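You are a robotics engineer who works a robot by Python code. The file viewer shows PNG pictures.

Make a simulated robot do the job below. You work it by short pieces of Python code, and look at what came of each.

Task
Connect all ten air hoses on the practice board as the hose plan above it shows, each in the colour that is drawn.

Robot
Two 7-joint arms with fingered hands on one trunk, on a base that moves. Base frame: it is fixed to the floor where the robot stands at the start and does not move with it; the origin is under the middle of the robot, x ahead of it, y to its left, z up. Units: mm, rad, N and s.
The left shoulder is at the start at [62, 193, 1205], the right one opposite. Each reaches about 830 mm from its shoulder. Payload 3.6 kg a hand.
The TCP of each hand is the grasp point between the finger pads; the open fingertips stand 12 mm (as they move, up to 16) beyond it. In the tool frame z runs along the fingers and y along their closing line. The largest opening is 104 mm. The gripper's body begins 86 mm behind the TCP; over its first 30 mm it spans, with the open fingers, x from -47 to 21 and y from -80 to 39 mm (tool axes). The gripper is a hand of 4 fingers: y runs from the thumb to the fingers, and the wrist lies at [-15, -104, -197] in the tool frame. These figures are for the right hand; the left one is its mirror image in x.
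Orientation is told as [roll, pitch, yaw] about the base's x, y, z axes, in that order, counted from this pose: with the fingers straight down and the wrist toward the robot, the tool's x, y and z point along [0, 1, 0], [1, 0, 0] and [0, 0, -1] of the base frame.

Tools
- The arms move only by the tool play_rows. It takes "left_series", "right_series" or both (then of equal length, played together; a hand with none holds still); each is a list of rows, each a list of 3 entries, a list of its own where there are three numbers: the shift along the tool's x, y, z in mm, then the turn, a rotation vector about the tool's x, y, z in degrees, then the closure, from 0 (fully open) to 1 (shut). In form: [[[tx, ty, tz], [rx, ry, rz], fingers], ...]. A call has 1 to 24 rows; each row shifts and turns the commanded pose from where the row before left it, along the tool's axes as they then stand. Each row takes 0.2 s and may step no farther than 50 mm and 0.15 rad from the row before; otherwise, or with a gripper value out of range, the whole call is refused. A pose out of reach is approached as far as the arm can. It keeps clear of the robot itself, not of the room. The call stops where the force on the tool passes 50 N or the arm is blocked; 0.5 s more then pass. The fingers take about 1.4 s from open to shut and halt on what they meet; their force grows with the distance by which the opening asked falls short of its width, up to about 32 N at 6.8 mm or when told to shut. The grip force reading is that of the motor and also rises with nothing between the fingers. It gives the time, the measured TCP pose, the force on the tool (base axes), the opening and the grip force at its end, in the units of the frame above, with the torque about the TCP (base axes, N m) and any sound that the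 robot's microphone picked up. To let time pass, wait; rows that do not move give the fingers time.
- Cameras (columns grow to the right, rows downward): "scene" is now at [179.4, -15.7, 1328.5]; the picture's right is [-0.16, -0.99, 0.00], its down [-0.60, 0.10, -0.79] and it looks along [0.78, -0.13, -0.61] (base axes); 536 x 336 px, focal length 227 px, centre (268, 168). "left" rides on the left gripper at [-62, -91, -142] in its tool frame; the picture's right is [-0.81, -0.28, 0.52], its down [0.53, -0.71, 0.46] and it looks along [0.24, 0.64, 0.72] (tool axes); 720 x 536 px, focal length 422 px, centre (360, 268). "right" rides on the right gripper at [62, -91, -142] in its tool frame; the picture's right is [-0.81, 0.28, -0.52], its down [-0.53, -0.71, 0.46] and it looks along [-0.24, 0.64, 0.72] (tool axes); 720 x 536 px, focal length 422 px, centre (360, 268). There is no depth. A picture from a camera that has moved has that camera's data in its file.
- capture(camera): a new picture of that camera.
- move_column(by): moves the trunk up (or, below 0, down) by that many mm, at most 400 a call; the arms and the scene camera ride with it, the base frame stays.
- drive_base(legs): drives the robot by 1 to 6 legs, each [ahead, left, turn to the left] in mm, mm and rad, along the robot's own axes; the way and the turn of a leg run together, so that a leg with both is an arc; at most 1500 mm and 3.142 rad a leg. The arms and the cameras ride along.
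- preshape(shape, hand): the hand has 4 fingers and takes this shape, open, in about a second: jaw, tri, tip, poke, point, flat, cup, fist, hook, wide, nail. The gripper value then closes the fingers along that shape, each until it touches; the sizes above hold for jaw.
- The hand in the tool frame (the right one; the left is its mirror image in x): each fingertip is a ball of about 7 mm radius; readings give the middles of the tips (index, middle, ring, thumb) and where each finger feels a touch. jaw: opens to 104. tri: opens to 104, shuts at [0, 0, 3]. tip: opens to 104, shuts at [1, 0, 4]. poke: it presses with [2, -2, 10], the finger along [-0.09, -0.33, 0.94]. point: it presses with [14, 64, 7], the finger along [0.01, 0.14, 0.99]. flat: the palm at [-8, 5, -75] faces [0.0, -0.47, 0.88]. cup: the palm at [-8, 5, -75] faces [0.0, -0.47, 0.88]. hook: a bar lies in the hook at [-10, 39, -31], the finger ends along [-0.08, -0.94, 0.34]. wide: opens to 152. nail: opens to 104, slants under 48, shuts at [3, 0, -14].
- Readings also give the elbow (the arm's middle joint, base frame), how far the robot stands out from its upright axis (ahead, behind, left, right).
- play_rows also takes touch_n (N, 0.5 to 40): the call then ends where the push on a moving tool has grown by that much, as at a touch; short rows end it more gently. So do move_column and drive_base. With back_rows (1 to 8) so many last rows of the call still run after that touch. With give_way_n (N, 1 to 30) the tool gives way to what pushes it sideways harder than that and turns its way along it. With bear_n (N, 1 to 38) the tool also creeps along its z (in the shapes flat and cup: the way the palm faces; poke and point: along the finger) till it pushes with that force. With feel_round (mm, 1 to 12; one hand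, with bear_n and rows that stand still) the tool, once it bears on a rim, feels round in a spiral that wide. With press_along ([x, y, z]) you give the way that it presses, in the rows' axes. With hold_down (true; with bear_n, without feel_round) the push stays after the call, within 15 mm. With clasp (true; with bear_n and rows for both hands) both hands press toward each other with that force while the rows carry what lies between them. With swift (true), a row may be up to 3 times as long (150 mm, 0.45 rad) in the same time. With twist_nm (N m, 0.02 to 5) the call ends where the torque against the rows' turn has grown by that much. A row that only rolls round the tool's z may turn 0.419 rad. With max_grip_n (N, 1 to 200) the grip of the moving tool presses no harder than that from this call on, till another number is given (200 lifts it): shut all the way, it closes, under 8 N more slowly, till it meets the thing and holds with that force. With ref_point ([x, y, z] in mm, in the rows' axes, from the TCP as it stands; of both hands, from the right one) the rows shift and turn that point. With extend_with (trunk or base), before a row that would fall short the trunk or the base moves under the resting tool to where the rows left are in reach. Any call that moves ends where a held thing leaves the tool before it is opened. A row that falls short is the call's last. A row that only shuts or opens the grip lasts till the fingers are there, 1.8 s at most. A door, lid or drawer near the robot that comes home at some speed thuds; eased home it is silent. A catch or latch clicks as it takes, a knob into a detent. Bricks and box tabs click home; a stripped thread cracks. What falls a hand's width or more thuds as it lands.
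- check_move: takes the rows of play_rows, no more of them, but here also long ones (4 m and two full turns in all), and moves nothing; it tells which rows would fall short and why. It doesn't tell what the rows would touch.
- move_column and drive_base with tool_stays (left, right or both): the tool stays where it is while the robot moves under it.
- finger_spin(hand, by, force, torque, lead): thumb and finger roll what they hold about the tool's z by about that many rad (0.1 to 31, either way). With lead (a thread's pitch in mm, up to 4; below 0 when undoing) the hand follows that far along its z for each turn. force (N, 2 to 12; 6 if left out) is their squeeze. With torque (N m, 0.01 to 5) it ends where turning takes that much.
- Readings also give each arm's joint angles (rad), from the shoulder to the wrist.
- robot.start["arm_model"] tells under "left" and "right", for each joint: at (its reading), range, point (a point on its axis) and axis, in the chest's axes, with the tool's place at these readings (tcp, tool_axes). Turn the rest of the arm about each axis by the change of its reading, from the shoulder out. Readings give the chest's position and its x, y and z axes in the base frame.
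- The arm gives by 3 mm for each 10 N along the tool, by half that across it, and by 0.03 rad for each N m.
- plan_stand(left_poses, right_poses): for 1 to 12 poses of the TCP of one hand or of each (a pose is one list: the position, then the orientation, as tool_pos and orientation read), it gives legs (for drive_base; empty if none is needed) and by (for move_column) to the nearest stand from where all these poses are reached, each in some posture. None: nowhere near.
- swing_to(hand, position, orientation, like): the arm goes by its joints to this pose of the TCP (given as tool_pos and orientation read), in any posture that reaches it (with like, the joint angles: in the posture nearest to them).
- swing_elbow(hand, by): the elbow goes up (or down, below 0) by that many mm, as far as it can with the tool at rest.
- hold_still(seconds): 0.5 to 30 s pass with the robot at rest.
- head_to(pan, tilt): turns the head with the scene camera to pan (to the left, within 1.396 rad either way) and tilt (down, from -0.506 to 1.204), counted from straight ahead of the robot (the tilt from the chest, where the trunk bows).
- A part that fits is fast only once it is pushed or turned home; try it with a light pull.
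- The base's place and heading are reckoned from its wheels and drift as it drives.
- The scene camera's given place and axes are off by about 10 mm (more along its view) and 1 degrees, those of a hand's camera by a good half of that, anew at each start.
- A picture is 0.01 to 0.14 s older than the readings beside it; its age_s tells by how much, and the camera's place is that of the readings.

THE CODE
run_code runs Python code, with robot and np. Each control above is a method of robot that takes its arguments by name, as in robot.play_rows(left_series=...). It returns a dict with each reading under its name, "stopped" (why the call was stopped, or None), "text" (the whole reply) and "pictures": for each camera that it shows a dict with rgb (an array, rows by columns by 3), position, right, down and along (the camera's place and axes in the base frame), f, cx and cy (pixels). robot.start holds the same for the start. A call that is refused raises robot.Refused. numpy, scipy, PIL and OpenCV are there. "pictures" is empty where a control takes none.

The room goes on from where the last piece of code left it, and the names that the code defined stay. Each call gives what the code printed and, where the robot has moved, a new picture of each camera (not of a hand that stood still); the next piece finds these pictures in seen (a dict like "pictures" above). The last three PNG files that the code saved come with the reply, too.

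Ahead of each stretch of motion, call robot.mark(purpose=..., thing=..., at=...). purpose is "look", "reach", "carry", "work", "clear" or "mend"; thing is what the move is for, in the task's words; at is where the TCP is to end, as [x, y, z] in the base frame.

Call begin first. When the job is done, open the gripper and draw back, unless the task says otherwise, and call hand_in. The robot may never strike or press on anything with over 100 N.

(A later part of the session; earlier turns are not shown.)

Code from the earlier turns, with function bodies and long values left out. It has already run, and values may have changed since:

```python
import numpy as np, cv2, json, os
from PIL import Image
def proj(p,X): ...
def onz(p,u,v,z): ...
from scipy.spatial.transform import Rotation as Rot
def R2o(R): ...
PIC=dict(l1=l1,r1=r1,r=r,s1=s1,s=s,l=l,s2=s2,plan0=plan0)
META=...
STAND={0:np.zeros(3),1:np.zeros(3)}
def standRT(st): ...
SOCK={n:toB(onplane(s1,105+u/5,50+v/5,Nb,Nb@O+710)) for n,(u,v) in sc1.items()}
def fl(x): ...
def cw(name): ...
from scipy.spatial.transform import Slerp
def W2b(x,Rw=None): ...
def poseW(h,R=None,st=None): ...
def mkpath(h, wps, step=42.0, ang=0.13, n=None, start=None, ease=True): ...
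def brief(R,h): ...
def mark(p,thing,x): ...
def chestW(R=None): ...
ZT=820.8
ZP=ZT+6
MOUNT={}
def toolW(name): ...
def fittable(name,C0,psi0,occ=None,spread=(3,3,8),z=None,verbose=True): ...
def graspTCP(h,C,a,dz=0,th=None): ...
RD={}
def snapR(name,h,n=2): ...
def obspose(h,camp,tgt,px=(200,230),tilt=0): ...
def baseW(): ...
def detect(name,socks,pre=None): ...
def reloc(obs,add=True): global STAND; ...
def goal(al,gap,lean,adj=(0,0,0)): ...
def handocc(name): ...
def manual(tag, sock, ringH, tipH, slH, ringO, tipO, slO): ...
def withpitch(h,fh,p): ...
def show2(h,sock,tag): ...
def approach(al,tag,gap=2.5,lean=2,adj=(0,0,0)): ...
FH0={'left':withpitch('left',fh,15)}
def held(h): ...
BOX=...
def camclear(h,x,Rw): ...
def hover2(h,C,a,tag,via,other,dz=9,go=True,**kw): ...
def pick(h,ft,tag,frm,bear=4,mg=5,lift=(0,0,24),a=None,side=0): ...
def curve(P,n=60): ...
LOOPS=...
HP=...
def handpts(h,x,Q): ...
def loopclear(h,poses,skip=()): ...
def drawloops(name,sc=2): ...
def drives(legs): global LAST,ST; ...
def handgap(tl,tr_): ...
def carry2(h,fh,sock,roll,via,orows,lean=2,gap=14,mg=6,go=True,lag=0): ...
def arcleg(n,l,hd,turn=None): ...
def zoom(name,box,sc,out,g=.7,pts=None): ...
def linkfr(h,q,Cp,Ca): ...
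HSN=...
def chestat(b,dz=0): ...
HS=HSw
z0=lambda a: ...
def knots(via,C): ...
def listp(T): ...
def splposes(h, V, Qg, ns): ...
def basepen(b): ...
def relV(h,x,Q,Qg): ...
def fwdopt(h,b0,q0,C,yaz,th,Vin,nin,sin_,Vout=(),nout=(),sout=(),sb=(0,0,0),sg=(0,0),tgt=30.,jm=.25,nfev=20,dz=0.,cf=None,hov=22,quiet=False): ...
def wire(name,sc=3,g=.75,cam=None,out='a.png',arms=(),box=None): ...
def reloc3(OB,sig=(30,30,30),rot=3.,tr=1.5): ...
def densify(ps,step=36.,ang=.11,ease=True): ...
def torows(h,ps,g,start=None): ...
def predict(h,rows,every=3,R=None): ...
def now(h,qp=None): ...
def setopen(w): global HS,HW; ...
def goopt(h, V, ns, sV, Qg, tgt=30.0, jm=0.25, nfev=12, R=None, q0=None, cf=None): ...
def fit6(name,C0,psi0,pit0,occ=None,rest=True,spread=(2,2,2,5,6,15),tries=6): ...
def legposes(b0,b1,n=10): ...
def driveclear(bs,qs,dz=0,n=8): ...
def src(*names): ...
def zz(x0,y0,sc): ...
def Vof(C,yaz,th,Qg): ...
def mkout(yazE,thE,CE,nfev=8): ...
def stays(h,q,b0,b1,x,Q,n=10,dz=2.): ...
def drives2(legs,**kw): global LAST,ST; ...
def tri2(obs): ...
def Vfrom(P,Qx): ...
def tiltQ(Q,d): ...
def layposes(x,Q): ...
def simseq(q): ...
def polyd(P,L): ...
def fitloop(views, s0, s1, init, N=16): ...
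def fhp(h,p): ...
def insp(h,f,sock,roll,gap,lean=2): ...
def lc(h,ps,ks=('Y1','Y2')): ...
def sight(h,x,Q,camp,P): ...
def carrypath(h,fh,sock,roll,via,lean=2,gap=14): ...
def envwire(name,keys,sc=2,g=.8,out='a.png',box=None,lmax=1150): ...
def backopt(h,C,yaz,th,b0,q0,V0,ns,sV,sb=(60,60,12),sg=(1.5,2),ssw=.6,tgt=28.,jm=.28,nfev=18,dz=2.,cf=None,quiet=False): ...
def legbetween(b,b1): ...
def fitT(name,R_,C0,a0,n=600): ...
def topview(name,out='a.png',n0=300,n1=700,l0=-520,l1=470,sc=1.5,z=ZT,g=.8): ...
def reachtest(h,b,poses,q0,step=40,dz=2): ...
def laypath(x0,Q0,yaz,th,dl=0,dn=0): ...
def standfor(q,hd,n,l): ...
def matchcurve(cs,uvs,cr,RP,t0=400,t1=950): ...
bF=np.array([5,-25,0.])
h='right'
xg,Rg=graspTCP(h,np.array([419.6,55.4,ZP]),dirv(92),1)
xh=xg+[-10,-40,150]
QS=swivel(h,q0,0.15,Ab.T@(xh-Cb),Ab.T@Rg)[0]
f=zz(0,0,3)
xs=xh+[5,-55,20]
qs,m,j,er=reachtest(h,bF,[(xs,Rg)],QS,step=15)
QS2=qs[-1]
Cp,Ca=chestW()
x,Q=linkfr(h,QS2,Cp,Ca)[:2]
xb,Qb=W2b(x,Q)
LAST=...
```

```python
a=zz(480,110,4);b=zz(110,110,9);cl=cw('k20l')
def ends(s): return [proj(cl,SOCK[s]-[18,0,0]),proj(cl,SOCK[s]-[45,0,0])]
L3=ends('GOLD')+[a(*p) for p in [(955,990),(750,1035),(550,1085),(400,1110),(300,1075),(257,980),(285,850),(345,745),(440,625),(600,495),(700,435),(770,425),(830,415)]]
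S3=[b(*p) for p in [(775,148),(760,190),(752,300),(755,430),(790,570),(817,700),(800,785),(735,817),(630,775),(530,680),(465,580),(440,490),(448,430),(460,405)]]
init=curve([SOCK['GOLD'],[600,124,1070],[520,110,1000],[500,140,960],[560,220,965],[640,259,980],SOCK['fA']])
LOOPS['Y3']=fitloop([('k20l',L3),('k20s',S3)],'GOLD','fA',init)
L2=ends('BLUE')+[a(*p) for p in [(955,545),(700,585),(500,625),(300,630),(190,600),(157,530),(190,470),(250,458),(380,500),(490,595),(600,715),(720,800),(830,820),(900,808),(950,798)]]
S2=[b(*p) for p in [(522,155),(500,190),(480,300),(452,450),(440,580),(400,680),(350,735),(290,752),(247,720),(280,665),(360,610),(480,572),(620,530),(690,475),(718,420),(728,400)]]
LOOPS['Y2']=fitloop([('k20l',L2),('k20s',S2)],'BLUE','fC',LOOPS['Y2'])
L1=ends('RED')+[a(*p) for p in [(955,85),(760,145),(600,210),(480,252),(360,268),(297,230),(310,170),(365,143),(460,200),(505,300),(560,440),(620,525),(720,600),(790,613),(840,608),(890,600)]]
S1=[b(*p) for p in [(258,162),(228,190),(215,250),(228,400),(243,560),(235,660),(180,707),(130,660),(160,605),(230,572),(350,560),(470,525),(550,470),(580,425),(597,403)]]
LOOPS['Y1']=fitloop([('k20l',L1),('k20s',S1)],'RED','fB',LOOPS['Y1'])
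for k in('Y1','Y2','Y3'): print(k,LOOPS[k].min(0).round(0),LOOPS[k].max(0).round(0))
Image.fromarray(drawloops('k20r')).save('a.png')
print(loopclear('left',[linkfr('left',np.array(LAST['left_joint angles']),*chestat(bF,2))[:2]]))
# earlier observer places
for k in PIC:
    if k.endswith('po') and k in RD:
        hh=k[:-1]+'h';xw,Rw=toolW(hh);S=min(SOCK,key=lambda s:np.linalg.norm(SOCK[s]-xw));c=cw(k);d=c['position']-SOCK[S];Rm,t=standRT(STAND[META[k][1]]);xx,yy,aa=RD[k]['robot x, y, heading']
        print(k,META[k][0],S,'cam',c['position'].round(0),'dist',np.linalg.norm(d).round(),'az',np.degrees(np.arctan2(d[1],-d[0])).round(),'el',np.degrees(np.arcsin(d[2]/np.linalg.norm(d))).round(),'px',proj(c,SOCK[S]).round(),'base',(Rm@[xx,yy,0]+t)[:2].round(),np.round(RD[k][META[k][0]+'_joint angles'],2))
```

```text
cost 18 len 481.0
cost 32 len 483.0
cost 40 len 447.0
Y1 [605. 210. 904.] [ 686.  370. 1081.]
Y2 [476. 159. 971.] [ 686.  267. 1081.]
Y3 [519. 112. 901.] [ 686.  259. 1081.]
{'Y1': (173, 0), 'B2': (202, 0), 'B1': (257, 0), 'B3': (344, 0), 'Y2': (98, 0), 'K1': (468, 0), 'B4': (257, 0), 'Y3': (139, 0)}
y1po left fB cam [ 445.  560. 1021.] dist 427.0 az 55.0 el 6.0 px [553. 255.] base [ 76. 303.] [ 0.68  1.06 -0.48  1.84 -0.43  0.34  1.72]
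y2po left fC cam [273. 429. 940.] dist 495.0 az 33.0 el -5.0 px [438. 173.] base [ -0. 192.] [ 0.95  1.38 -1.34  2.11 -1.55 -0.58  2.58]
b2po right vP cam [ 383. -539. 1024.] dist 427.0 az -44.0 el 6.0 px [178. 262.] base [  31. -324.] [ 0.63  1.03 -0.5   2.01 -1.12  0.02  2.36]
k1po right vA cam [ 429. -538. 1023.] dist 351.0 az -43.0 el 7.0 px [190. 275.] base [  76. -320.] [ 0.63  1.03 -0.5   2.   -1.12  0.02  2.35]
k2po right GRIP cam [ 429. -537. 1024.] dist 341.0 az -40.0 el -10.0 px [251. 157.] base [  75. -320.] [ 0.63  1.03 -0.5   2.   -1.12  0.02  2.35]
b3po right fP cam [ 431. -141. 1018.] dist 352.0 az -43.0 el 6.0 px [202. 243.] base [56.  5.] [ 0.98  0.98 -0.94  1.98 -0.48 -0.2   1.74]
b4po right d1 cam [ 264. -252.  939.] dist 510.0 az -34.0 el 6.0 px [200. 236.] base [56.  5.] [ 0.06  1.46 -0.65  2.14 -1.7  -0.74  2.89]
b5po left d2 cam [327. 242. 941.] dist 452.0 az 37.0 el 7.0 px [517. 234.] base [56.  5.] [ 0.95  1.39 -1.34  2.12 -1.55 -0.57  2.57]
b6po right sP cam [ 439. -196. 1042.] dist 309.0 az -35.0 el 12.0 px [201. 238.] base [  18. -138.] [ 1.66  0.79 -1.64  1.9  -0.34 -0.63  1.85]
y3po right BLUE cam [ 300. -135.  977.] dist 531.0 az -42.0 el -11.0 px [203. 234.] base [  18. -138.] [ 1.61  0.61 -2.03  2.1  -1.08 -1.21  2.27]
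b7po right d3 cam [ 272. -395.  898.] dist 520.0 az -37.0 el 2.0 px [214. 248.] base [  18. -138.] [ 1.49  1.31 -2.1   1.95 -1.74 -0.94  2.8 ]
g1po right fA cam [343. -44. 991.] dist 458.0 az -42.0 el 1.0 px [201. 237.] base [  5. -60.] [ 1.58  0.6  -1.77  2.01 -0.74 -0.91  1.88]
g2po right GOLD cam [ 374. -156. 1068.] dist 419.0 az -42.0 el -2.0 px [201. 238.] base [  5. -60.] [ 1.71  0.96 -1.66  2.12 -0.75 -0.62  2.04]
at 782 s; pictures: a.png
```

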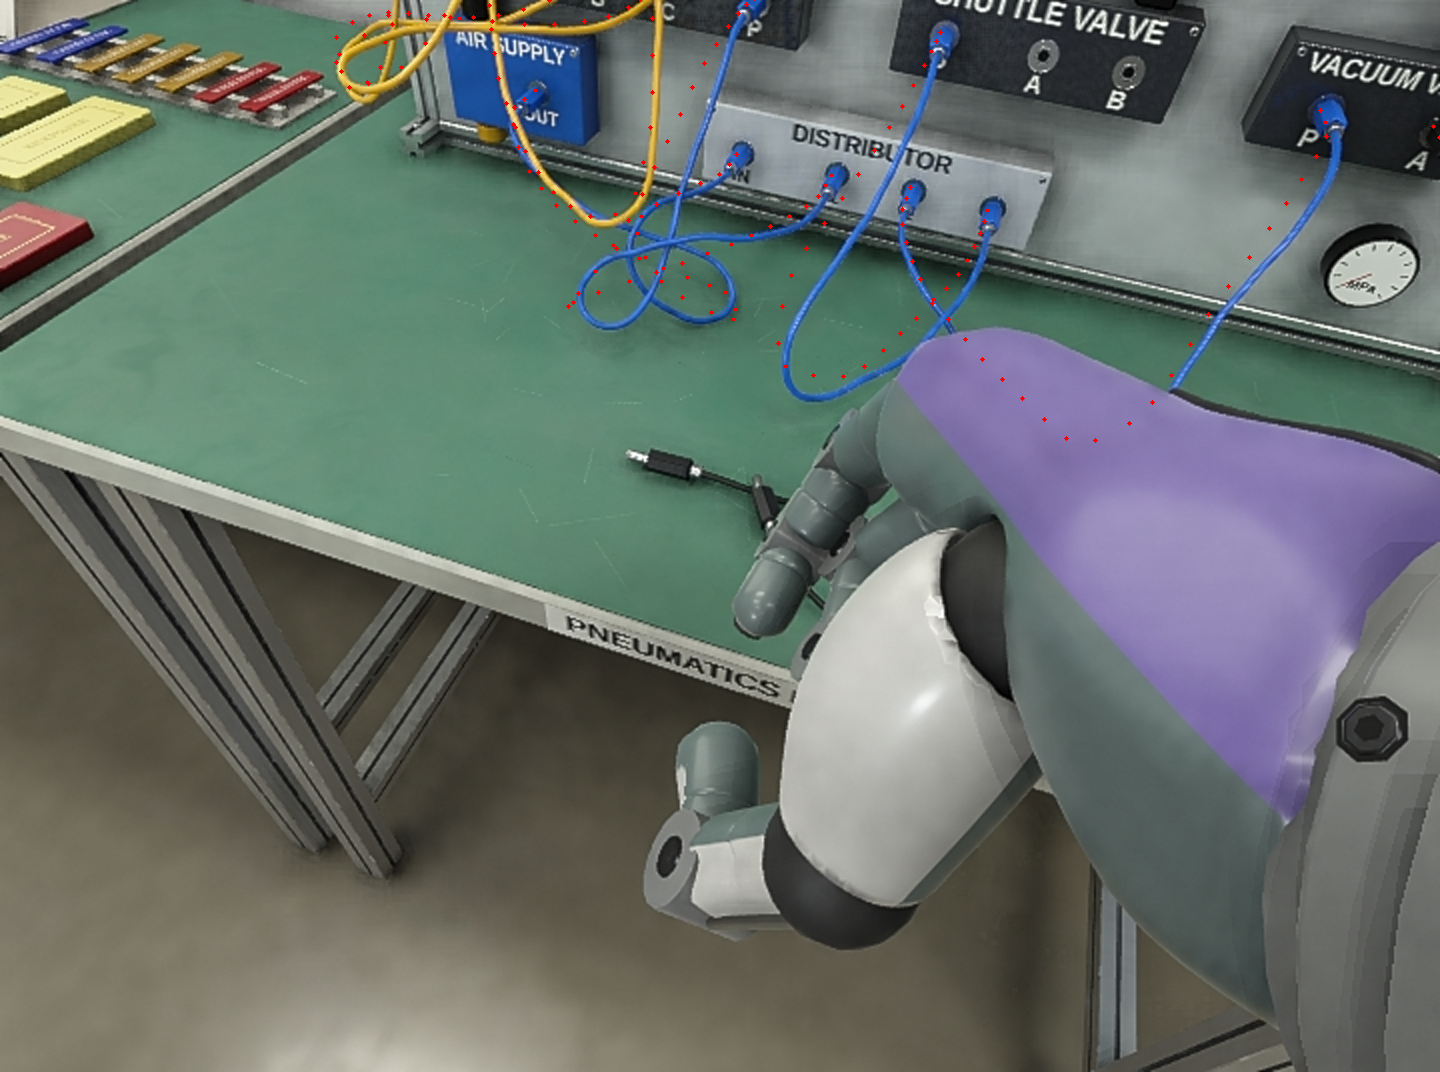

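```python
Cb,Ab=chestat(bF,2);qL=np.array(LAST['left_joint angles']);f12=fhp('right',12)
for s in('sA','sB','LASER','LOAD'):
    for roll in (25,35):
        x1,R1=insp('right',f12,s,roll,-12,3);print(s,roll,'loops',min((v[0],k) for k,v in loopclear('right',[(x1,R1),(x1-[40,0,0],R1)]).items()),'cam',camclear('right',x1,R1),'wrist',(x1+R1@[-15,-104,-197]).round(0),'cam',(x1+R1@MOUNT['right'][1]).round(0))
for cp in [(330,190,985),(330,190,1020),(330,190,950),(340,160,985),(360,200,1000),(310,220,985),(350,150,950)]:
    cp=np.array(cp,float);xo,Ro=obspose('left',cp,(SOCK['sA']+SOCK['sB'])/2);qs,m,j,er=reachtest('left',bF,[(xo,Ro)],qL,step=15);s_=''
    for s in('sA','sB'):
        x1,R1=insp('right',f12,s,35,3,3);s_+=' %s sight %s %s gap %s'%(s,sight('right',x1,R1,cp,SOCK[s]-[3,0,0]),sight('right',x1,R1,cp,SOCK[s]-[14,0,0]),handgap([(xo,Ro)],[(x1,R1)]))
    print(cp,'tcp',xo.round(0),min((v[0],k) for k,v in loopclear('left',[(xo,Ro)]).items()),s_,m,j,er,qs[-1].round(2))
```

```text
sA 25 loops (23, 'B4') cam 14.4 wrist [ 591.  -61. 1177.] cam [ 682.  -61. 1147.]
sA 35 loops (30, 'B4') cam 15.2 wrist [ 591.  -95. 1177.] cam [ 682.  -91. 1148.]
sB 25 loops (35, 'B3') cam 14.4 wrist [ 591. -111. 1177.] cam [ 682. -111. 1147.]
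sB 35 loops (31, 'B3') cam 15.2 wrist [ 591. -145. 1177.] cam [ 682. -141. 1148.]
LASER 25 loops (72, 'K1') cam 21.1 wrist [ 591. -160. 1277.] cam [ 682. -161. 1247.]
LASER 35 loops (68, 'K1') cam 21.1 wrist [ 591. -195. 1278.] cam [ 682. -190. 1248.]
LOAD 25 loops (81, 'Y3') cam 21.1 wrist [ 591.   20. 1277.] cam [ 682.   19. 1247.]
LOAD 35 loops (78, 'B4') cam 21.1 wrist [ 591.  -15. 1278.] cam [ 682.  -10. 1248.]
[330. 190. 985.] tcp [505. 148. 978.] (31, 'Y2')  sA sight (7.3, 12.6) (3.2, 16.0) gap [224] sB sight (9.2, 30.9) (4.4, 34.5) gap [265] -0.02 4 3.1 [ 1.47  1.33 -1.71  2.1  -1.48 -0.6   2.64]
[ 330.  190. 1020.] tcp [ 504.  148. 1001.] (46, 'Y2')  sA sight (5.5, 17.7) (2.0, 21.1) gap [220] sB sight (7.7, 38.8) (3.4, 42.0) gap [265] -0.03 4 3.7 [ 1.49  1.39 -1.61  2.18 -1.26 -0.44  2.47]
[330. 190. 950.] tcp [505. 148. 955.] (23, 'Y2')  sA sight (9.3, 6.5) (4.5, 9.8) gap [227] sB sight (10.8, 22.8) (5.5, 26.6) gap [268] -0.02 4 2.9 [ 1.46  1.26 -1.81  2.   -1.61 -0.77  2.74]
[340. 160. 985.] tcp [516. 124. 978.] (36, 'Y3')  sA sight (6.5, 15.3) (2.6, 18.5) gap [198] sB sight (8.4, 34.7) (3.9, 38.2) gap [239] -0.01 4 2.9 [ 1.54  1.25 -1.78  2.12 -1.27 -0.66  2.44]
[ 360.  200. 1000.] tcp [531. 148. 988.] (21, 'Y2')  sA sight (7.9, 11.6) (3.6, 15.0) gap [208] sB sight (10.0, 28.8) (4.9, 32.1) gap [252] 0.01 4 4.4 [ 1.46  1.3  -1.59  2.01 -1.61 -0.44  2.82]
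[310. 220. 985.] tcp [484. 174. 978.] (29, 'Y2')  sA sight (7.9, 11.2) (3.5, 14.6) gap [258] sB sight (9.6, 29.0) (4.7, 32.7) gap [299] -0.05 4 3.4 [ 1.42  1.43 -1.68  2.11 -1.68 -0.6   2.83]
[350. 150. 950.] tcp [526. 115. 956.] (18, 'Y3')  sA sight (8.4, 8.9) (4.1, 12.2) gap [188] sB sight (10.2, 26.7) (5.1, 30.3) gap [229] 0.01 4 2.5 [ 1.55  1.14 -1.9   2.   -1.4  -0.83  2.55]
at 782 s; pictures: none, as the robot has not moved
```

```python
mark('reach','plug of the black hose for SHUTTLE VALVE A',xg)
R=drives([arcleg(10,-25,0)]);snapR('k21s','scene');snapR('k21r','right');snapR('k21l','left')
ob=detect('k21r',['sA','sB','LOAD','LASER'])+detect('k21s',['sA','sB','LOAD','LASER'])+detect('k21l',['sA','sB','LOAD','LASER']);print([(o[0],o[1],round(o[2],1),round(o[3],1)) for o in ob]);reloc(ob,add=False)
```

```text
drive None [  8.9 -29.9   0.3]
[('k21r', 'sA', np.float64(501.1), np.float64(118.6)), ('k21r', 'sB', np.float64(562.2), np.float64(132.4)), ('k21s', 'sA', np.float64(264.7), np.float64(189.5)), ('k21s', 'sB', np.float64(283.2), np.float64(188.0)), ('k21s', 'LOAD', np.float64(230.8), np.float64(158.0)), ('k21s', 'LASER', np.float64(304.3), np.float64(154.5))]
stand [  51.4 -205.3 -205.2] base [ 15.2 -27.9   0.1] resid mm [('sA', 2.2), ('sB', 2.1), ('sA', 0.8), ('sB', 0.1), ('LOAD', 1.5), ('LASER', 0.9)]
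at 783 s; pictures: scene, right, left, b.png
```

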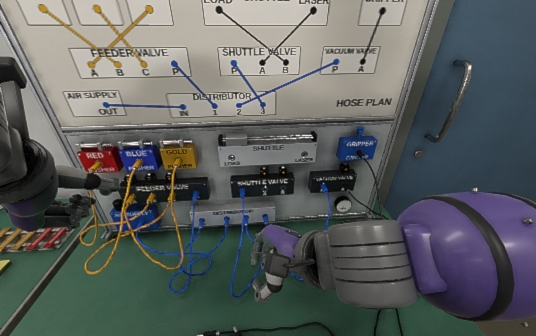

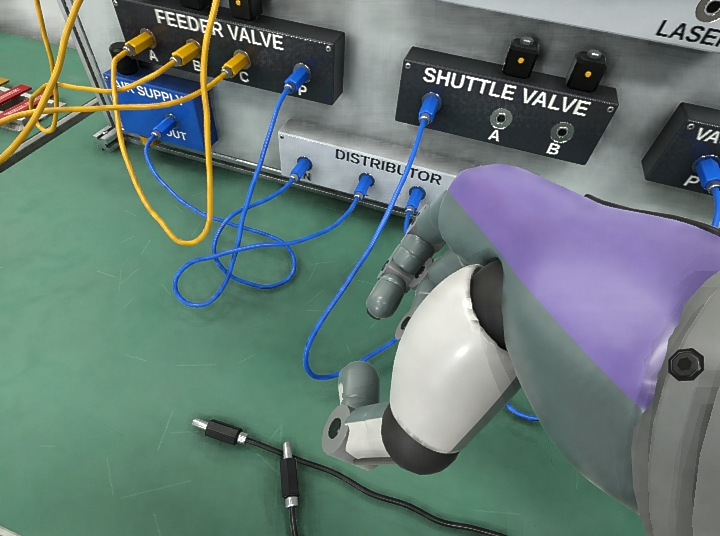

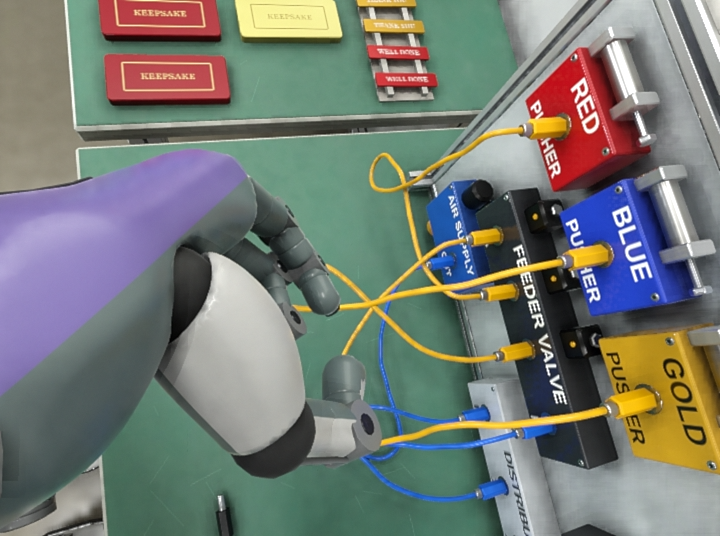

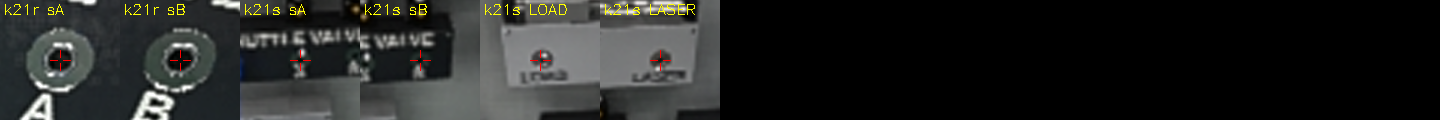

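```python
cr=cw('k21r');C0=onz(cr,223,432,ZP);ft0=fittable('k21r',C0,91,handocc('k21r'));print(onz(cr,290,477,ZP))
x,Q=poseW('right');xg,Rg=graspTCP('right',ft0['C'],ft0['a'],9);via=[(x+(xg-x)*.5+[-8,12,8],.6)]
ps=densify([(x,Q),(via[0][0],Rg),(xg+[0,0,16],Rg),(xg,Rg)],step=20);print(loopclear('right',ps),min(handgap([poseW('left')]*len(ps),ps)))
ft=hover2('right',ft0['C'],ft0['a'],'m1A',via,None,thing='plug of the black hose for SHUTTLE VALVE A')
```

```text
k21r plug [423.1  52.7 826.8] psi 91.5 spin 5 score [-472, -472, -472, -472, -471]
[410.28  -6.5  826.8 ]
{'Y1': (240, 7), 'B2': (78, 9), 'B1': (76, 10), 'B3': (108, 10), 'Y2': (189, 7), 'K1': (197, 0), 'B4': (-7, 8), 'Y3': (85, 8)} 201
check: every row is in reach
right fingertips at the last pose, as now bent (base frame): [[726.0, 94.0, 838.0], [693.0, 84.0, 862.0], [681.0, 70.0, 861.0], [691.0, 114.0, 839.0]]
  right ends at [424.  51. 824.] max n tcp 426 cam 340 min z 824
right t 785.3 tcp [419.9  50.8 823.9] yaw/pitch [91.7 -0.2] F [-0.4  0.8 -0.3] w 21.9 gf 0.0 stop None
    right joints allow a turn about the tool's z of: [1.745, -6.109]
    stops so far: 1, the hardest at 57 N
m1A plug [422.   51.6 826.8] psi 91.7 spin -4 score [-619, -619, -619, -619, -619]
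at 785 s; pictures: scene, right, a.png
```

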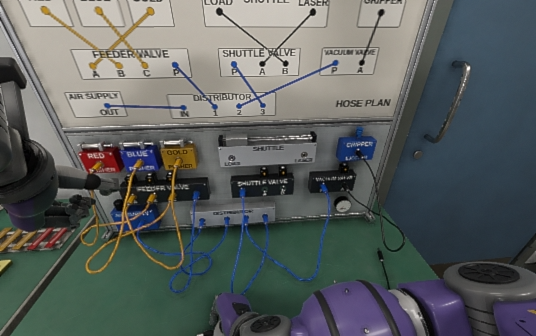

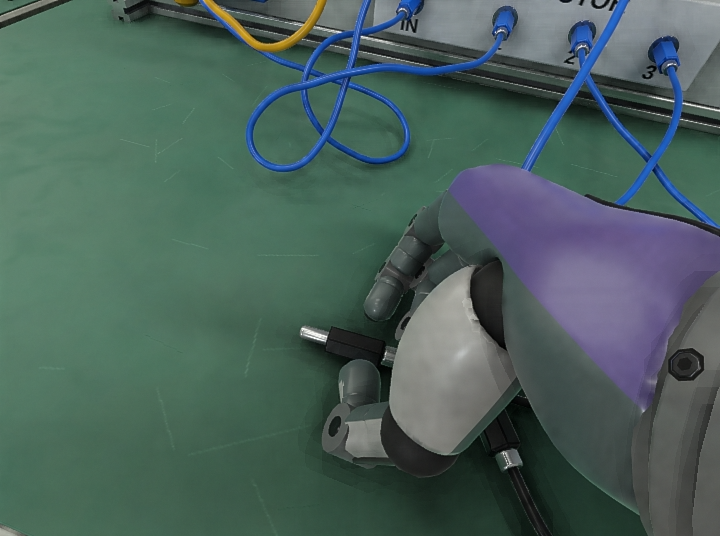

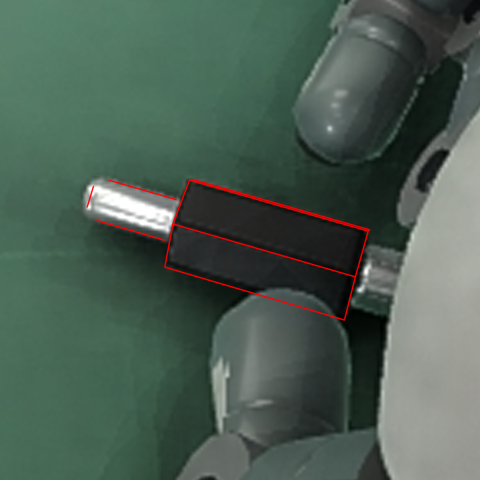

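```python
setopen(22);xg,Rg=graspTCP('right',ft['C'],ft['a'],0);Xs=xg+HS[:,:3]@Rg.T
cr=cw('k21r');n1,n2=onz(cr,288,446,ZP+2),onz(cr,292,506,ZP);seg=np.linspace(n1,n2,12);rr=np.r_[[3]*4,[7]*8];print(n1,n2)
d=(np.linalg.norm(Xs[:,None]-seg[None],axis=2)-HS[:,3:4]-rr[None]).min(1);print([(HSN[i],round(d[i],1),Xs[i].round(0)) for i in np.argsort(d)[:3]])
if d.min()>1:
    mark('reach','plug of the black hose for SHUTTLE VALVE A',xg);fh=pick('right',ft,'m1','m1A')
```

```text
[428.96   3.37 828.8 ] [393.78 -15.39 826.8 ]
[('itip', np.float64(29.4), array([442.,  41., 826.])), ('ttip', np.float64(30.7), array([404.,  41., 827.])), ('mtip', np.float64(32.1), array([428.,  37., 859.]))]
right t 787.8 tcp [424.5  49.9 815.5] yaw/pitch [92.1 -0.1] F [-0.7  0.3  1.9] w 9.0 gf 4.8 stop None
    right_touch: [[0.8, 7.1, -9.7], -, -, [1.0, -9.9, -11.0]]
    right joints allow a turn about the tool's z of: [1.92, -6.109]
    stops so far: 1, the hardest at 57 N
  tips W [434.8  48.3 828.7] [410.3  44.4 830.3] tool [4.4, 10.2, -12.6] [2.5, -14.4, -15.4] M [-0.04  0.02  0.03]
right t 789.3 tcp [423.7  50.7 837.6] yaw/pitch [92.1 -0.1] F [-0.4  0.4 -0.6] w 5.4 gf 3.1 stop None
    right_touch: [[1.4, 3.1, -8.4], -, -, [3.1, -8.3, -9.8]]
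    right joints allow a turn about the tool's z of: [1.745, -6.109]
    stops so far: 1, the hardest at 57 N
  tips W [432.5  47.4 850.8] [411.3  45.5 852.5] tool [3.0, 8.7, -13.3] [2.8, -12.5, -15.4] M [-0.01  0.01 -0.05]
along,left,up,yaw,pitch,spin [ 5.6  0.3 -1.2  0.1  1.7 -5.7]
along,left,up,yaw,pitch,spin [ 7.2 -0.  -3.3 -1.1 16.5 -2.7]
at 789 s; pictures: scene, right, a.png
```

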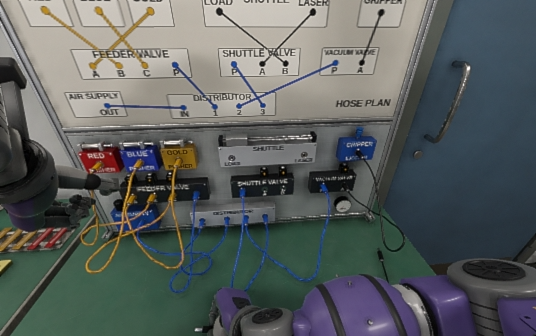

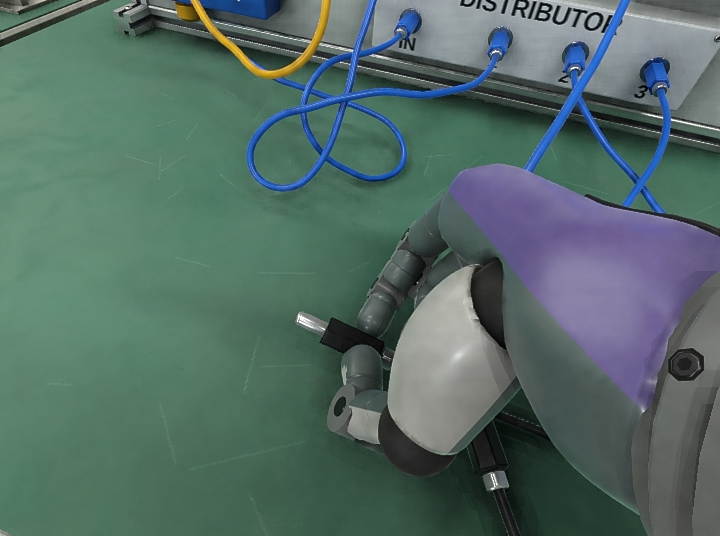

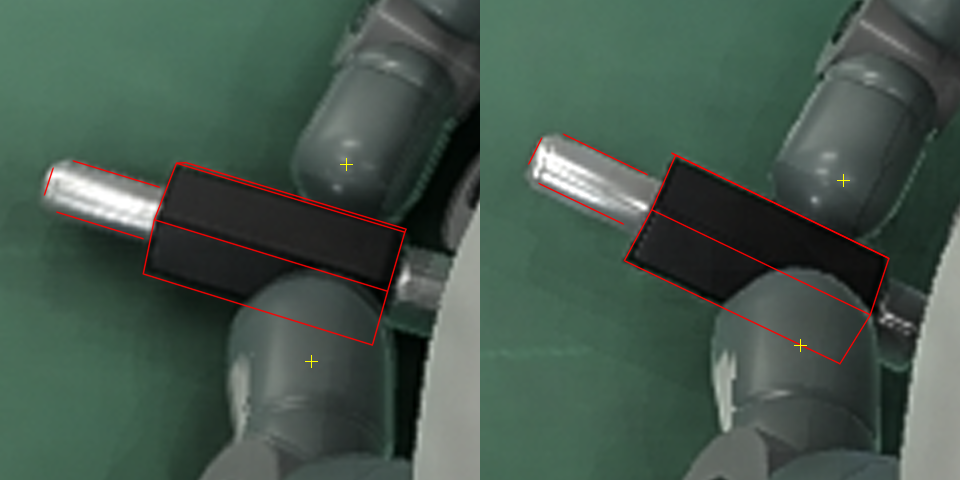

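```python
for k in PIC:
    if k in RD and (k.endswith('l') or k.endswith('ph') or k.endswith('rh')) and META[k][0]!='scene':
        hh=META[k][0];R_=RD[k]
        if hh+'_touch' in R_ and R_[hh+'_touch'][0] is not None: print(k,hh[0],R_['time_s'],'w',R_[hh+'_grip_width'],'gf',R_[hh+'_gripper_force'],R_[hh+'_touch'][0],R_[hh+'_touch'][3])
print(FH0['right']['x'].round(1))
```

```text
y1l r 88.1 w 7.5 gf 3.7 [3.1, 4.2, -9.1] [3.9, -8.0, -9.0]
y1ph r 92.0 w 5.5 gf 5.2 [1.3, 3.8, -9.4] [3.3, -8.2, -9.9]
y1rh r 94.7 w 6.1 gf 8.7 [2.2, 4.3, -9.0] [1.6, -6.5, -10.0]
y2l r 320.9 w 8.1 gf 2.7 [2.3, 5.5, -11.5] [2.1, -7.5, -12.2]
y2ph r 329.7 w 5.9 gf 3.1 [0.5, 3.5, -9.0] [2.3, -7.7, -9.7]
y2rh r 333.4 w 5.4 gf 3.5 [2.3, 3.0, -9.0] [1.5, -8.4, -9.4]
b2l l 227.0 w 6.5 gf 2.8 [-0.6, 4.0, -10.3] [-2.6, -8.0, -10.2]
b2ph l 231.1 w 4.9 gf 3.2 [-1.1, 4.0, -9.1] [-3.5, -7.1, -11.5]
b2rh l 233.7 w 4.8 gf 6.2 [-3.4, 3.5, -9.1] [-2.4, -7.0, -10.4]
k1l l 178.7 w 6.8 gf 3.6 [-2.6, 4.4, -10.7] [-2.1, -6.8, -10.8]
k1ph l 184.4 w 6.2 gf 3.3 [-0.8, 4.7, -9.2] [-3.0, -7.9, -11.2]
k1rh l 186.9 w 6.2 gf 3.6 [-1.6, 4.3, -9.0] [-2.7, -6.9, -11.6]
k2l l 204.5 w 7.6 gf 2.7 [-3.2, 3.4, -10.0] [-4.2, -8.2, -9.6]
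k2ph l 208.0 w 6.2 gf 3.4 [-1.2, 4.2, -10.3] [-2.2, -6.8, -10.2]
k2rh l 210.6 w 6.4 gf 3.1 [-1.4, 3.3, -8.4] [-4.8, -6.8, -10.2]
b3l l 252.9 w 7.8 gf 3.2 [-0.7, 4.3, -9.8] [-3.9, -6.6, -9.6]
b3ph l 261.8 w 7.0 gf 4.2 [-1.5, 4.1, -10.4] [-3.0, -7.8, -10.3]
b3rh l 264.1 w 7.0 gf 3.9 [-1.7, 4.3, -10.1] [-1.1, -7.2, -10.7]
b4l l 278.3 w 6.1 gf 2.9 [-3.7, 4.4, -10.3] [-2.9, -7.9, -9.5]
b4ph l 282.5 w 6.0 gf 3.2 [-3.7, 3.8, -9.9] [-3.8, -7.5, -7.8]
b4rh l 285.1 w 6.3 gf 3.3 [-2.4, 3.9, -8.9] [-4.5, -8.1, -9.1]
b5l r 300.3 w 6.6 gf 3.2 [3.7, 4.1, -10.5] [4.1, -7.8, -9.6]
b5ph r 303.9 w 6.1 gf 2.9 [3.4, 3.8, -9.1] [4.1, -7.7, -9.6]
b5rh r 306.8 w 6.1 gf 3.1 [4.8, 3.8, -9.0] [3.1, -8.3, -10.4]
b6l l 359.6 w 7.1 gf 2.9 [-2.8, 4.5, -12.1] [-1.6, -7.5, -12.7]
b6ph l 364.2 w 6.3 gf 2.9 [-0.4, 3.4, -8.9] [-3.1, -8.3, -11.6]
b6rh l 367.0 w 6.4 gf 2.8 [-0.6, 3.6, -9.6] [-1.5, -6.2, -10.6]
y3l l 392.9 w 7.6 gf 2.6 [-1.5, 5.3, -11.7] [-2.3, -8.1, -11.8]
y3ph l 397.4 w 6.1 gf 3.1 [-1.0, 4.3, -8.7] [-1.2, -7.2, -11.1]
y3rh l 400.8 w 5.5 gf 2.7 [-1.0, 3.8, -9.7] [-3.7, -7.1, -9.6]
b7l l 415.9 w 8.0 gf 2.8 [-3.4, 5.0, -9.9] [-3.4, -7.3, -9.9]
b7ph l 421.8 w 6.6 gf 3.3 [-0.4, 3.9, -8.5] [-1.5, -6.7, -10.1]
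b7rh l 424.4 w 6.5 gf 3.4 [-0.7, 3.8, -8.8] [-2.0, -7.7, -9.8]
k3l l 492.2 w 6.6 gf 3.2 [-5.0, 4.2, -9.3] [-5.1, -8.3, -9.2]
k4l l 502.4 w 6.8 gf 6.0 [-4.4, 4.1, -14.5] [-3.2, -7.8, -13.3]
c0l l 523.2 w 4.9 gf 9.4 [-4.1, 3.8, -13.9] [-2.9, -8.3, -14.8]
c6l l 538.6 w 18.3 gf 5.1 [-5.3, 10.8, -5.8] [-6.7, -13.1, -9.6]
c7l l 540.0 w 8.6 gf 7.2 [-2.3, 6.2, -8.4] [-4.6, -8.2, -13.4]
c10l l 545.3 w 9.5 gf 7.4 [-1.4, 6.6, -8.2] [-4.1, -7.5, -12.9]
c11l l 546.6 w 5.8 gf 3.6 [-3.8, 4.0, -8.0] [-5.7, -8.2, -8.1]
c16l l 563.0 w 6.8 gf 6.1 [-1.8, 3.3, -9.8] [-4.8, -8.0, -11.3]
c17l l 566.6 w 7.1 gf 3.3 [-2.2, 6.4, -15.9] [-2.9, -8.1, -17.3]
c18l l 570.1 w 5.8 gf 4.0 [-2.2, 5.3, -16.3] [-2.6, -6.6, -17.7]
g1l l 629.5 w 6.5 gf 4.7 [-3.3, 3.4, -9.7] [-2.8, -8.0, -11.5]
g1ph l 636.7 w 4.9 gf 3.6 [-1.4, 3.7, -9.3] [-3.8, -7.6, -9.8]
g1rh l 639.5 w 4.9 gf 3.4 [-1.1, 4.0, -9.0] [-3.8, -8.1, -9.3]
g2l l 656.5 w 6.7 gf 2.4 [-3.2, 5.4, -12.9] [-4.0, -7.1, -15.0]
g2ph l 661.6 w 6.7 gf 2.9 [-2.5, 4.6, -13.7] [-4.1, -6.9, -14.8]
g2rh l 664.8 w 6.8 gf 2.4 [-3.5, 3.9, -13.0] [-2.8, -7.5, -14.8]
k10l r 725.0 w 7.4 gf 5.8 [2.5, 4.8, -15.1] [3.3, -6.9, -16.5]
m1l r 789.3 w 5.4 gf 3.1 [1.4, 3.1, -8.4] [3.1, -8.3, -9.8]
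[ 6.1  0.2 -2.6  0.2  8.  -5.3]
at 789 s; pictures: none, as the robot has not moved
```

```python
print(np.array(BOX).round(0).tolist());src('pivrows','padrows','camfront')
for p in (12,16.5,20,24):
    f_=withpitch('right',dict(fh,x=np.r_[fh['x'][:4],0,0]),p)
    print(p,[(roll,[camclear('right',*insp('right',f_,'sA',roll,g,l_)) for g,l_ in((14,3),(-4,3),(-12,6),(-12,10))]) for roll in (15,25,35,50)])
```

```text
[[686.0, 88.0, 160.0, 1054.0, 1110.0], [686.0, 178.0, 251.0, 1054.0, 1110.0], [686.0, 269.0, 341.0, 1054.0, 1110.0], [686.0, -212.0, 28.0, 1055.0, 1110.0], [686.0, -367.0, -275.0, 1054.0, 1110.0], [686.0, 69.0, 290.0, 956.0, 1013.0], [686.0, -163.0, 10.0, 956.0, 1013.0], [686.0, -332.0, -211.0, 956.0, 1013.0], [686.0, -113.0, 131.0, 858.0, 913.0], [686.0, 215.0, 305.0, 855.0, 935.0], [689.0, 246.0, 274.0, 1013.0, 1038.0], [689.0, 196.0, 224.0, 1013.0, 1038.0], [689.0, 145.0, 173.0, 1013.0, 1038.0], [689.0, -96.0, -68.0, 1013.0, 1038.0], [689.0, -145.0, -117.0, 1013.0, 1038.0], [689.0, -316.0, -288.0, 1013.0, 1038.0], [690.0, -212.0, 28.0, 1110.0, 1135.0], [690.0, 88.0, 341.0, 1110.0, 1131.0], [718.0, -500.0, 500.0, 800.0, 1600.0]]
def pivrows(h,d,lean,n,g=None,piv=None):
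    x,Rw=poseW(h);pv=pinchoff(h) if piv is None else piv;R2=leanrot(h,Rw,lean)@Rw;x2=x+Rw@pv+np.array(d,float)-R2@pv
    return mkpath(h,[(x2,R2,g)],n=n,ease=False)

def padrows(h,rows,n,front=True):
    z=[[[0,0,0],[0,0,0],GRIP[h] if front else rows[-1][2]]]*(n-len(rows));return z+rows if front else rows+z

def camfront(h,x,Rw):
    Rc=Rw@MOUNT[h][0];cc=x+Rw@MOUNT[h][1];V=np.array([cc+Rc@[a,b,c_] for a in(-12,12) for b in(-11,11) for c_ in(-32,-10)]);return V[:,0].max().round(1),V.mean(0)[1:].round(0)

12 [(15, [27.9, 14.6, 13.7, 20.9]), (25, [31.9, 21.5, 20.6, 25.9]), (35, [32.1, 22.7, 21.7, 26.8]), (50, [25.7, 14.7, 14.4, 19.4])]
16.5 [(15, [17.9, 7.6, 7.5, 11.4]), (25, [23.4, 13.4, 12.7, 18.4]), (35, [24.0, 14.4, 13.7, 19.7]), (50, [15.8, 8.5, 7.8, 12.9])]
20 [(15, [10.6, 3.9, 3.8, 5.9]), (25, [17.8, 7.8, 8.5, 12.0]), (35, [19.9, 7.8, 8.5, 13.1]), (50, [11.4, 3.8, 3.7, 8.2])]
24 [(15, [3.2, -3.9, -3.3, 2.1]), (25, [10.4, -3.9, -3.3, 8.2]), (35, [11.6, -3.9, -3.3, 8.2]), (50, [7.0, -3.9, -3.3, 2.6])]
at 789 s; pictures: none, as the robot has not moved
```

```python
cp=np.array([325,178,985.]);xo,Ro=obspose('left',cp,(SOCK['sA']+SOCK['sB'])/2);xl,Ql=poseW('left');sl=Slerp([0,1],Rot.from_matrix([Ql,Ro]));print(xl,xo,np.degrees(Rot.from_matrix(Ql.T@Ro).magnitude()))
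orows=mkpath('left',[([470,175,1100],sl(.35).as_matrix(),.79),([465,150,1035],sl(.8).as_matrix(),.79),(xo,Ro,.79)],step=30,ang=.12)
f_=withpitch('right',fh,17)
via=[([422,40,900],.1),([430,-20,975],.4),([490,-80,1010],.75)]
carry2('right',f_,'sA',33,via,orows,lean=3,go=False);print(len(orows))
```

```text
[ 504.6   186.51 1117.1 ] [500.59 140.45 978.02] 132.14983174714686
gap [211, 183, 155, 134, 126, 129, 121, 122, 137, 163, 178, 187, 192, 204, 218, 226, 231, 234, 230, 218, 213]
right {'Y1': (240, 1), 'B2': (83, 0), 'B1': (89, 0), 'B3': (75, 15), 'Y2': (189, 1), 'K1': (143, 13), 'B4': (-5, 0), 'Y3': (87, 0)}
left {'Y1': (130, 20), 'B2': (76, 20), 'B1': (122, 20), 'B3': (234, 20), 'Y2': (39, 20), 'K1': (434, 20), 'B4': (143, 20), 'Y3': (53, 20)}
cam clear at home 7.6
check: left hand would fall short: row 5, 6, 7, 8, 9, 10, 11, 12, 13, 14, 15, 16, 17, 18 (row 5: joint 4 at its end (1 is at the shoulder); short by 6.0 mm and 0.105 rad; another posture of the arm reaches the last pose; with extend_with the robot looks for a place from which the rows are in reach)
left fingertips at the last pose, as now bent (base frame): [[823.0, 141.0, 1000.0], [816.0, 182.0, 1001.0], [828.0, 197.0, 1003.0], [814.0, 162.0, 970.0]]
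right fingertips at the last pose, as now bent (base frame): [[820.0, -132.0, 975.0], [797.0, -127.0, 1012.0], [782.0, -118.0, 1016.0], [828.0, -116.0, 988.0]]
  right ends at [641. -77. 970.] max n tcp 641 cam 683 min z 854
  left ends at [501. 140. 978.] max n tcp 501 cam 464 min z 978
21
at 789 s; pictures: scene
```

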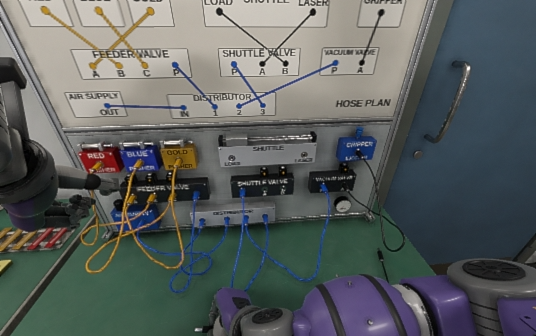

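```python
Cp,Ca=chestW();qL=np.array(LAST['left_joint angles'])
def jpath(h,q0,q1,xend,Rend,bump=(0,0,0),n=10):
    Cp,Ca=chestW();P=[linkfr(h,q,Cp,Ca)[:2] for q in np.linspace(q0,q1,n+1)];x0,Q0=poseW(h);d0=x0-P[0][0];d1=xend-P[-1][0];t=np.linspace(0,1,n+1)
    out=[(p+d0*(1-s)+d1*s+np.array(bump)*np.sin(np.pi*s),Q_) for (p,Q_),s in zip(P,t)];out[0]=(x0,Q0);out[-1]=(xend,Rend);return out
qs,m,j,er=reachtest('left',baseW(),[(xo,Ro)],qL,step=15);qO=qs[-1];print(qL,qO.round(2))
for bump in [(0,0,0),(0,0,30),(-20,-20,30)]:
    JP=jpath('left',qL,qO,xo,Ro,bump);print([p.round(0).tolist() for p,_ in JP[::2]]);print(loopclear('left',JP))
JP=jpath('left',qL,qO,xo,Ro,(0,0,20));orows=torows('left',densify(JP,step=30,ang=.12),.79);print(len(orows))
carry2('right',f_,'sA',33,via,orows,lean=3,go=False)
```

```text
[ 1.86  1.04 -1.1   2.29  1.15 -1.86  3.01] [ 1.48  1.34 -1.76  2.16 -1.4  -0.65  2.53]
[[505.0, 187.0, 1117.0], [572.0, 216.0, 1120.0], [604.0, 230.0, 1128.0], [602.0, 211.0, 1118.0], [567.0, 172.0, 1069.0], [501.0, 140.0, 978.0]]
{'Y1': (77, 5), 'B2': (76, 10), 'B1': (122, 10), 'B3': (234, 10), 'Y2': (37, 9), 'K1': (434, 10), 'B4': (143, 10), 'Y3': (51, 9)}
[[505.0, 187.0, 1117.0], [572.0, 216.0, 1137.0], [604.0, 230.0, 1157.0], [602.0, 211.0, 1147.0], [567.0, 172.0, 1087.0], [501.0, 140.0, 978.0]]
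{'Y1': (97, 4), 'B2': (76, 10), 'B1': (122, 10), 'B3': (234, 10), 'Y2': (39, 10), 'K1': (434, 10), 'B4': (143, 10), 'Y3': (53, 10)}
[[505.0, 187.0, 1117.0], [560.0, 205.0, 1137.0], [585.0, 211.0, 1157.0], [583.0, 192.0, 1147.0], [555.0, 160.0, 1087.0], [501.0, 140.0, 978.0]]
{'Y1': (115, 5), 'B2': (76, 10), 'B1': (122, 10), 'B3': (234, 10), 'Y2': (39, 10), 'K1': (434, 10), 'B4': (143, 10), 'Y3': (53, 10)}
22
gap [222, 196, 171, 151, 142, 141, 148, 161, 174, 178, 188, 201, 207, 209, 212, 213, 221, 224, 218, 214, 212, 213]
right {'Y1': (240, 1), 'B2': (83, 0), 'B1': (89, 0), 'B3': (75, 15), 'Y2': (189, 1), 'K1': (143, 13), 'B4': (-5, 0), 'Y3': (87, 0)}
left {'Y1': (89, 8), 'B2': (76, 21), 'B1': (122, 21), 'B3': (234, 21), 'Y2': (38, 20), 'K1': (434, 21), 'B4': (143, 21), 'Y3': (51, 19)}
cam clear at home 7.6
check: every row is in reach
left fingertips at the last pose, as now bent (base frame): [[823.0, 141.0, 1000.0], [816.0, 182.0, 1001.0], [828.0, 197.0, 1003.0], [815.0, 162.0, 970.0]]
right fingertips at the last pose, as now bent (base frame): [[820.0, -132.0, 975.0], [797.0, -127.0, 1012.0], [782.0, -118.0, 1016.0], [828.0, -116.0, 988.0]]
  right ends at [641. -77. 970.] max n tcp 641 cam 683 min z 854
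  left ends at [501. 140. 978.] max n tcp 607 cam 479 min z 978
at 789 s; pictures: scene
```

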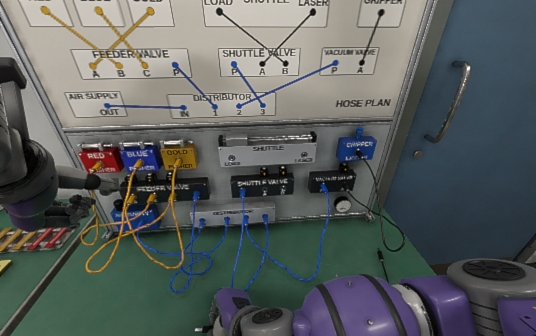

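```python
JP=jpath('left',qL,qO,xo,Ro,(-22,-20,28));ps=densify(JP,step=30,ang=.12);orows=torows('left',ps,.79)
print('left hand max n',max((handpts('left',p,Q_)[:,0]+HP[:,3]).max() for p,Q_ in ps).round())
R=carry2('right',f_,'sA',33,via,orows,lean=3,mg=6)
if R is not None and held('right'): show2('right','sA','m1p')
```

```text
left hand max n 591.0
gap [220, 192, 166, 142, 129, 125, 130, 143, 154, 160, 173, 189, 190, 197, 201, 207, 217, 216, 216, 213, 212, 213]
right {'Y1': (240, 1), 'B2': (83, 0), 'B1': (89, 0), 'B3': (75, 15), 'Y2': (189, 1), 'K1': (143, 13), 'B4': (-5, 0), 'Y3': (87, 0)}
left {'Y1': (115, 7), 'B2': (76, 21), 'B1': (122, 21), 'B3': (234, 21), 'Y2': (39, 21), 'K1': (434, 21), 'B4': (143, 21), 'Y3': (53, 20)}
cam clear at home 7.6
check: every row is in reach
left fingertips at the last pose, as now bent (base frame): [[823.0, 141.0, 1000.0], [816.0, 182.0, 1001.0], [828.0, 197.0, 1003.0], [814.0, 162.0, 970.0]]
right fingertips at the last pose, as now bent (base frame): [[820.0, -132.0, 975.0], [797.0, -127.0, 1012.0], [782.0, -118.0, 1016.0], [828.0, -116.0, 988.0]]
  right ends at [641. -77. 970.] max n tcp 641 cam 683 min z 854
  left ends at [501. 140. 978.] max n tcp 585 cam 473 min z 978
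right t 794.1 tcp [641.2 -78.9 968.9] yaw/pitch [  7.9 -11.5] F [-0.2 -0.1 -1. ] w 5.1 gf 2.8 stop None
    right_touch: [[0.4, 3.2, -9.1], -, -, [2.7, -7.9, -10.1]]
    left joints allow a turn about the tool's z of: [1.047, -2.618]
    right joints allow a turn about the tool's z of: [1.047, -3.84]
    stops so far: 1, the hardest at 57 N
left t 794.1 tcp [499.3 142.  976.9] yaw/pitch [-98.6 -15.9] F [-0.7  1.3 -0.4] w 22.7 gf 0.0 stop None
    left joints allow a turn about the tool's z of: [1.047, -2.618]
    right joints allow a turn about the tool's z of: [1.047, -3.84]
    stops so far: 1, the hardest at 57 N
  tips W [640.9 -93.7 975.6] [640.1 -77.  988.8] tool [3.0, 8.7, -13.3] [2.8, -12.5, -15.4] M [0.   0.01 0.02]
at 794 s; pictures: scene, right, left, c.png
```

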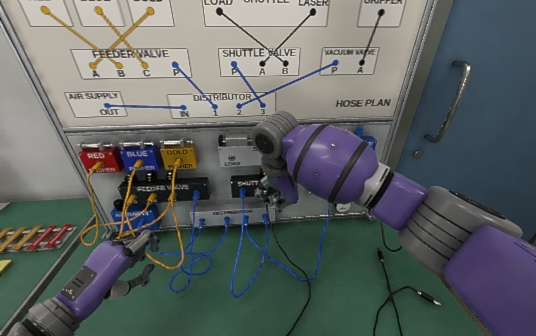

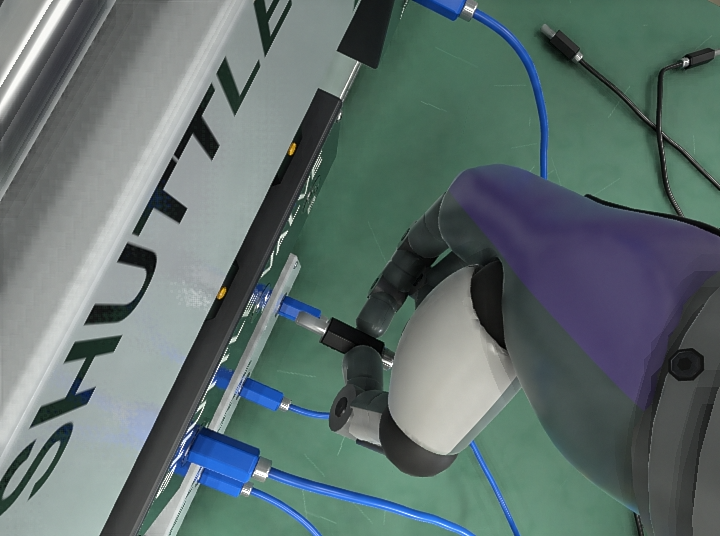

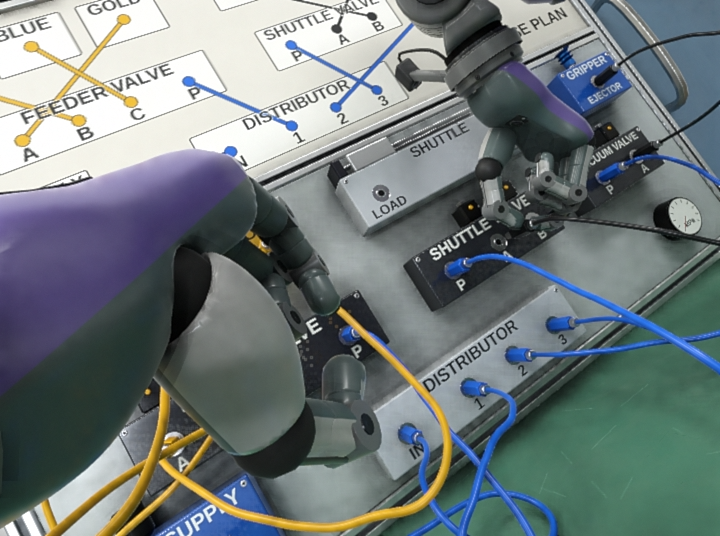

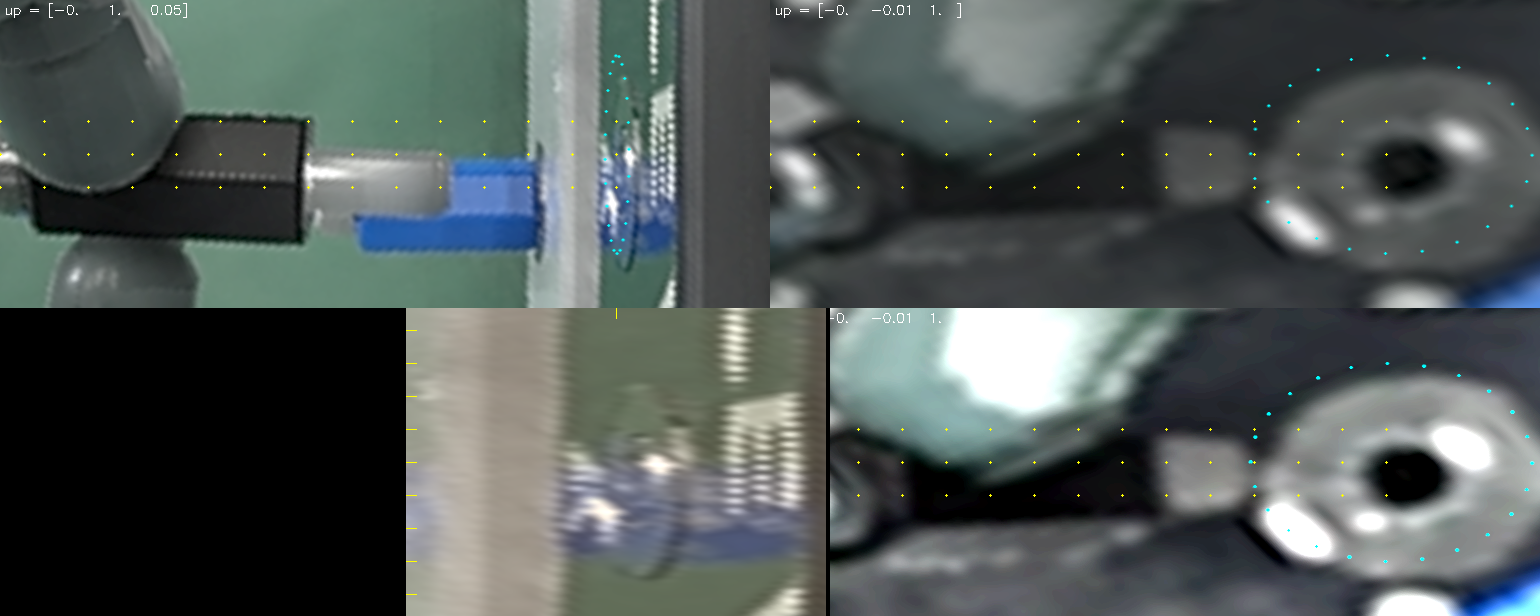

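```python
al=manual('m1p','sA',(629,173.5),(450,184),-2,(1405,169),(1215,166),1.5)
xA,RA=goal(al,3.2,3);print('cam clear',camclear('right',xA+[1,-2,0],RA),camclear('right',xA+[7,-2,0],RA))
approach(al,'m1q',gap=3.2,lean=3)
```

```text
tip-S [-16.3  -1.    0.3] gap by observer 17.3 yaw,pitch [-2.1  1.5] in hand yaw,pitch [-1.1 16.4]
cam clear 18.0 13.7
cam front at home (np.float64(707.6), array([ -82., 1167.]))
check: every row is in reach
right fingertips at the last pose, as now bent (base frame): [[832.0, -138.0, 974.0], [807.0, -135.0, 1011.0], [792.0, -126.0, 1015.0], [840.0, -123.0, 988.0]]
  right ends at [654. -78. 968.] max n tcp 654 cam 693 min z 968
right t 795.2 tcp [653.1 -77.7 967.1] yaw/pitch [  8.4 -10.8] F [-0.3  0.1 -1.6] w 5.1 gf 3.4 stop None
    right_touch: [[0.8, 3.6, -8.5], -, -, [3.5, -8.2, -10.2]]
    right joints allow a turn about the tool's z of: [0.873, -3.491]
    stops so far: 1, the hardest at 57 N
[1.698, 0.29, -1.127, 1.211, 0.96, -1.695, 2.477]
at 795 s; pictures: scene, right, c.png
```

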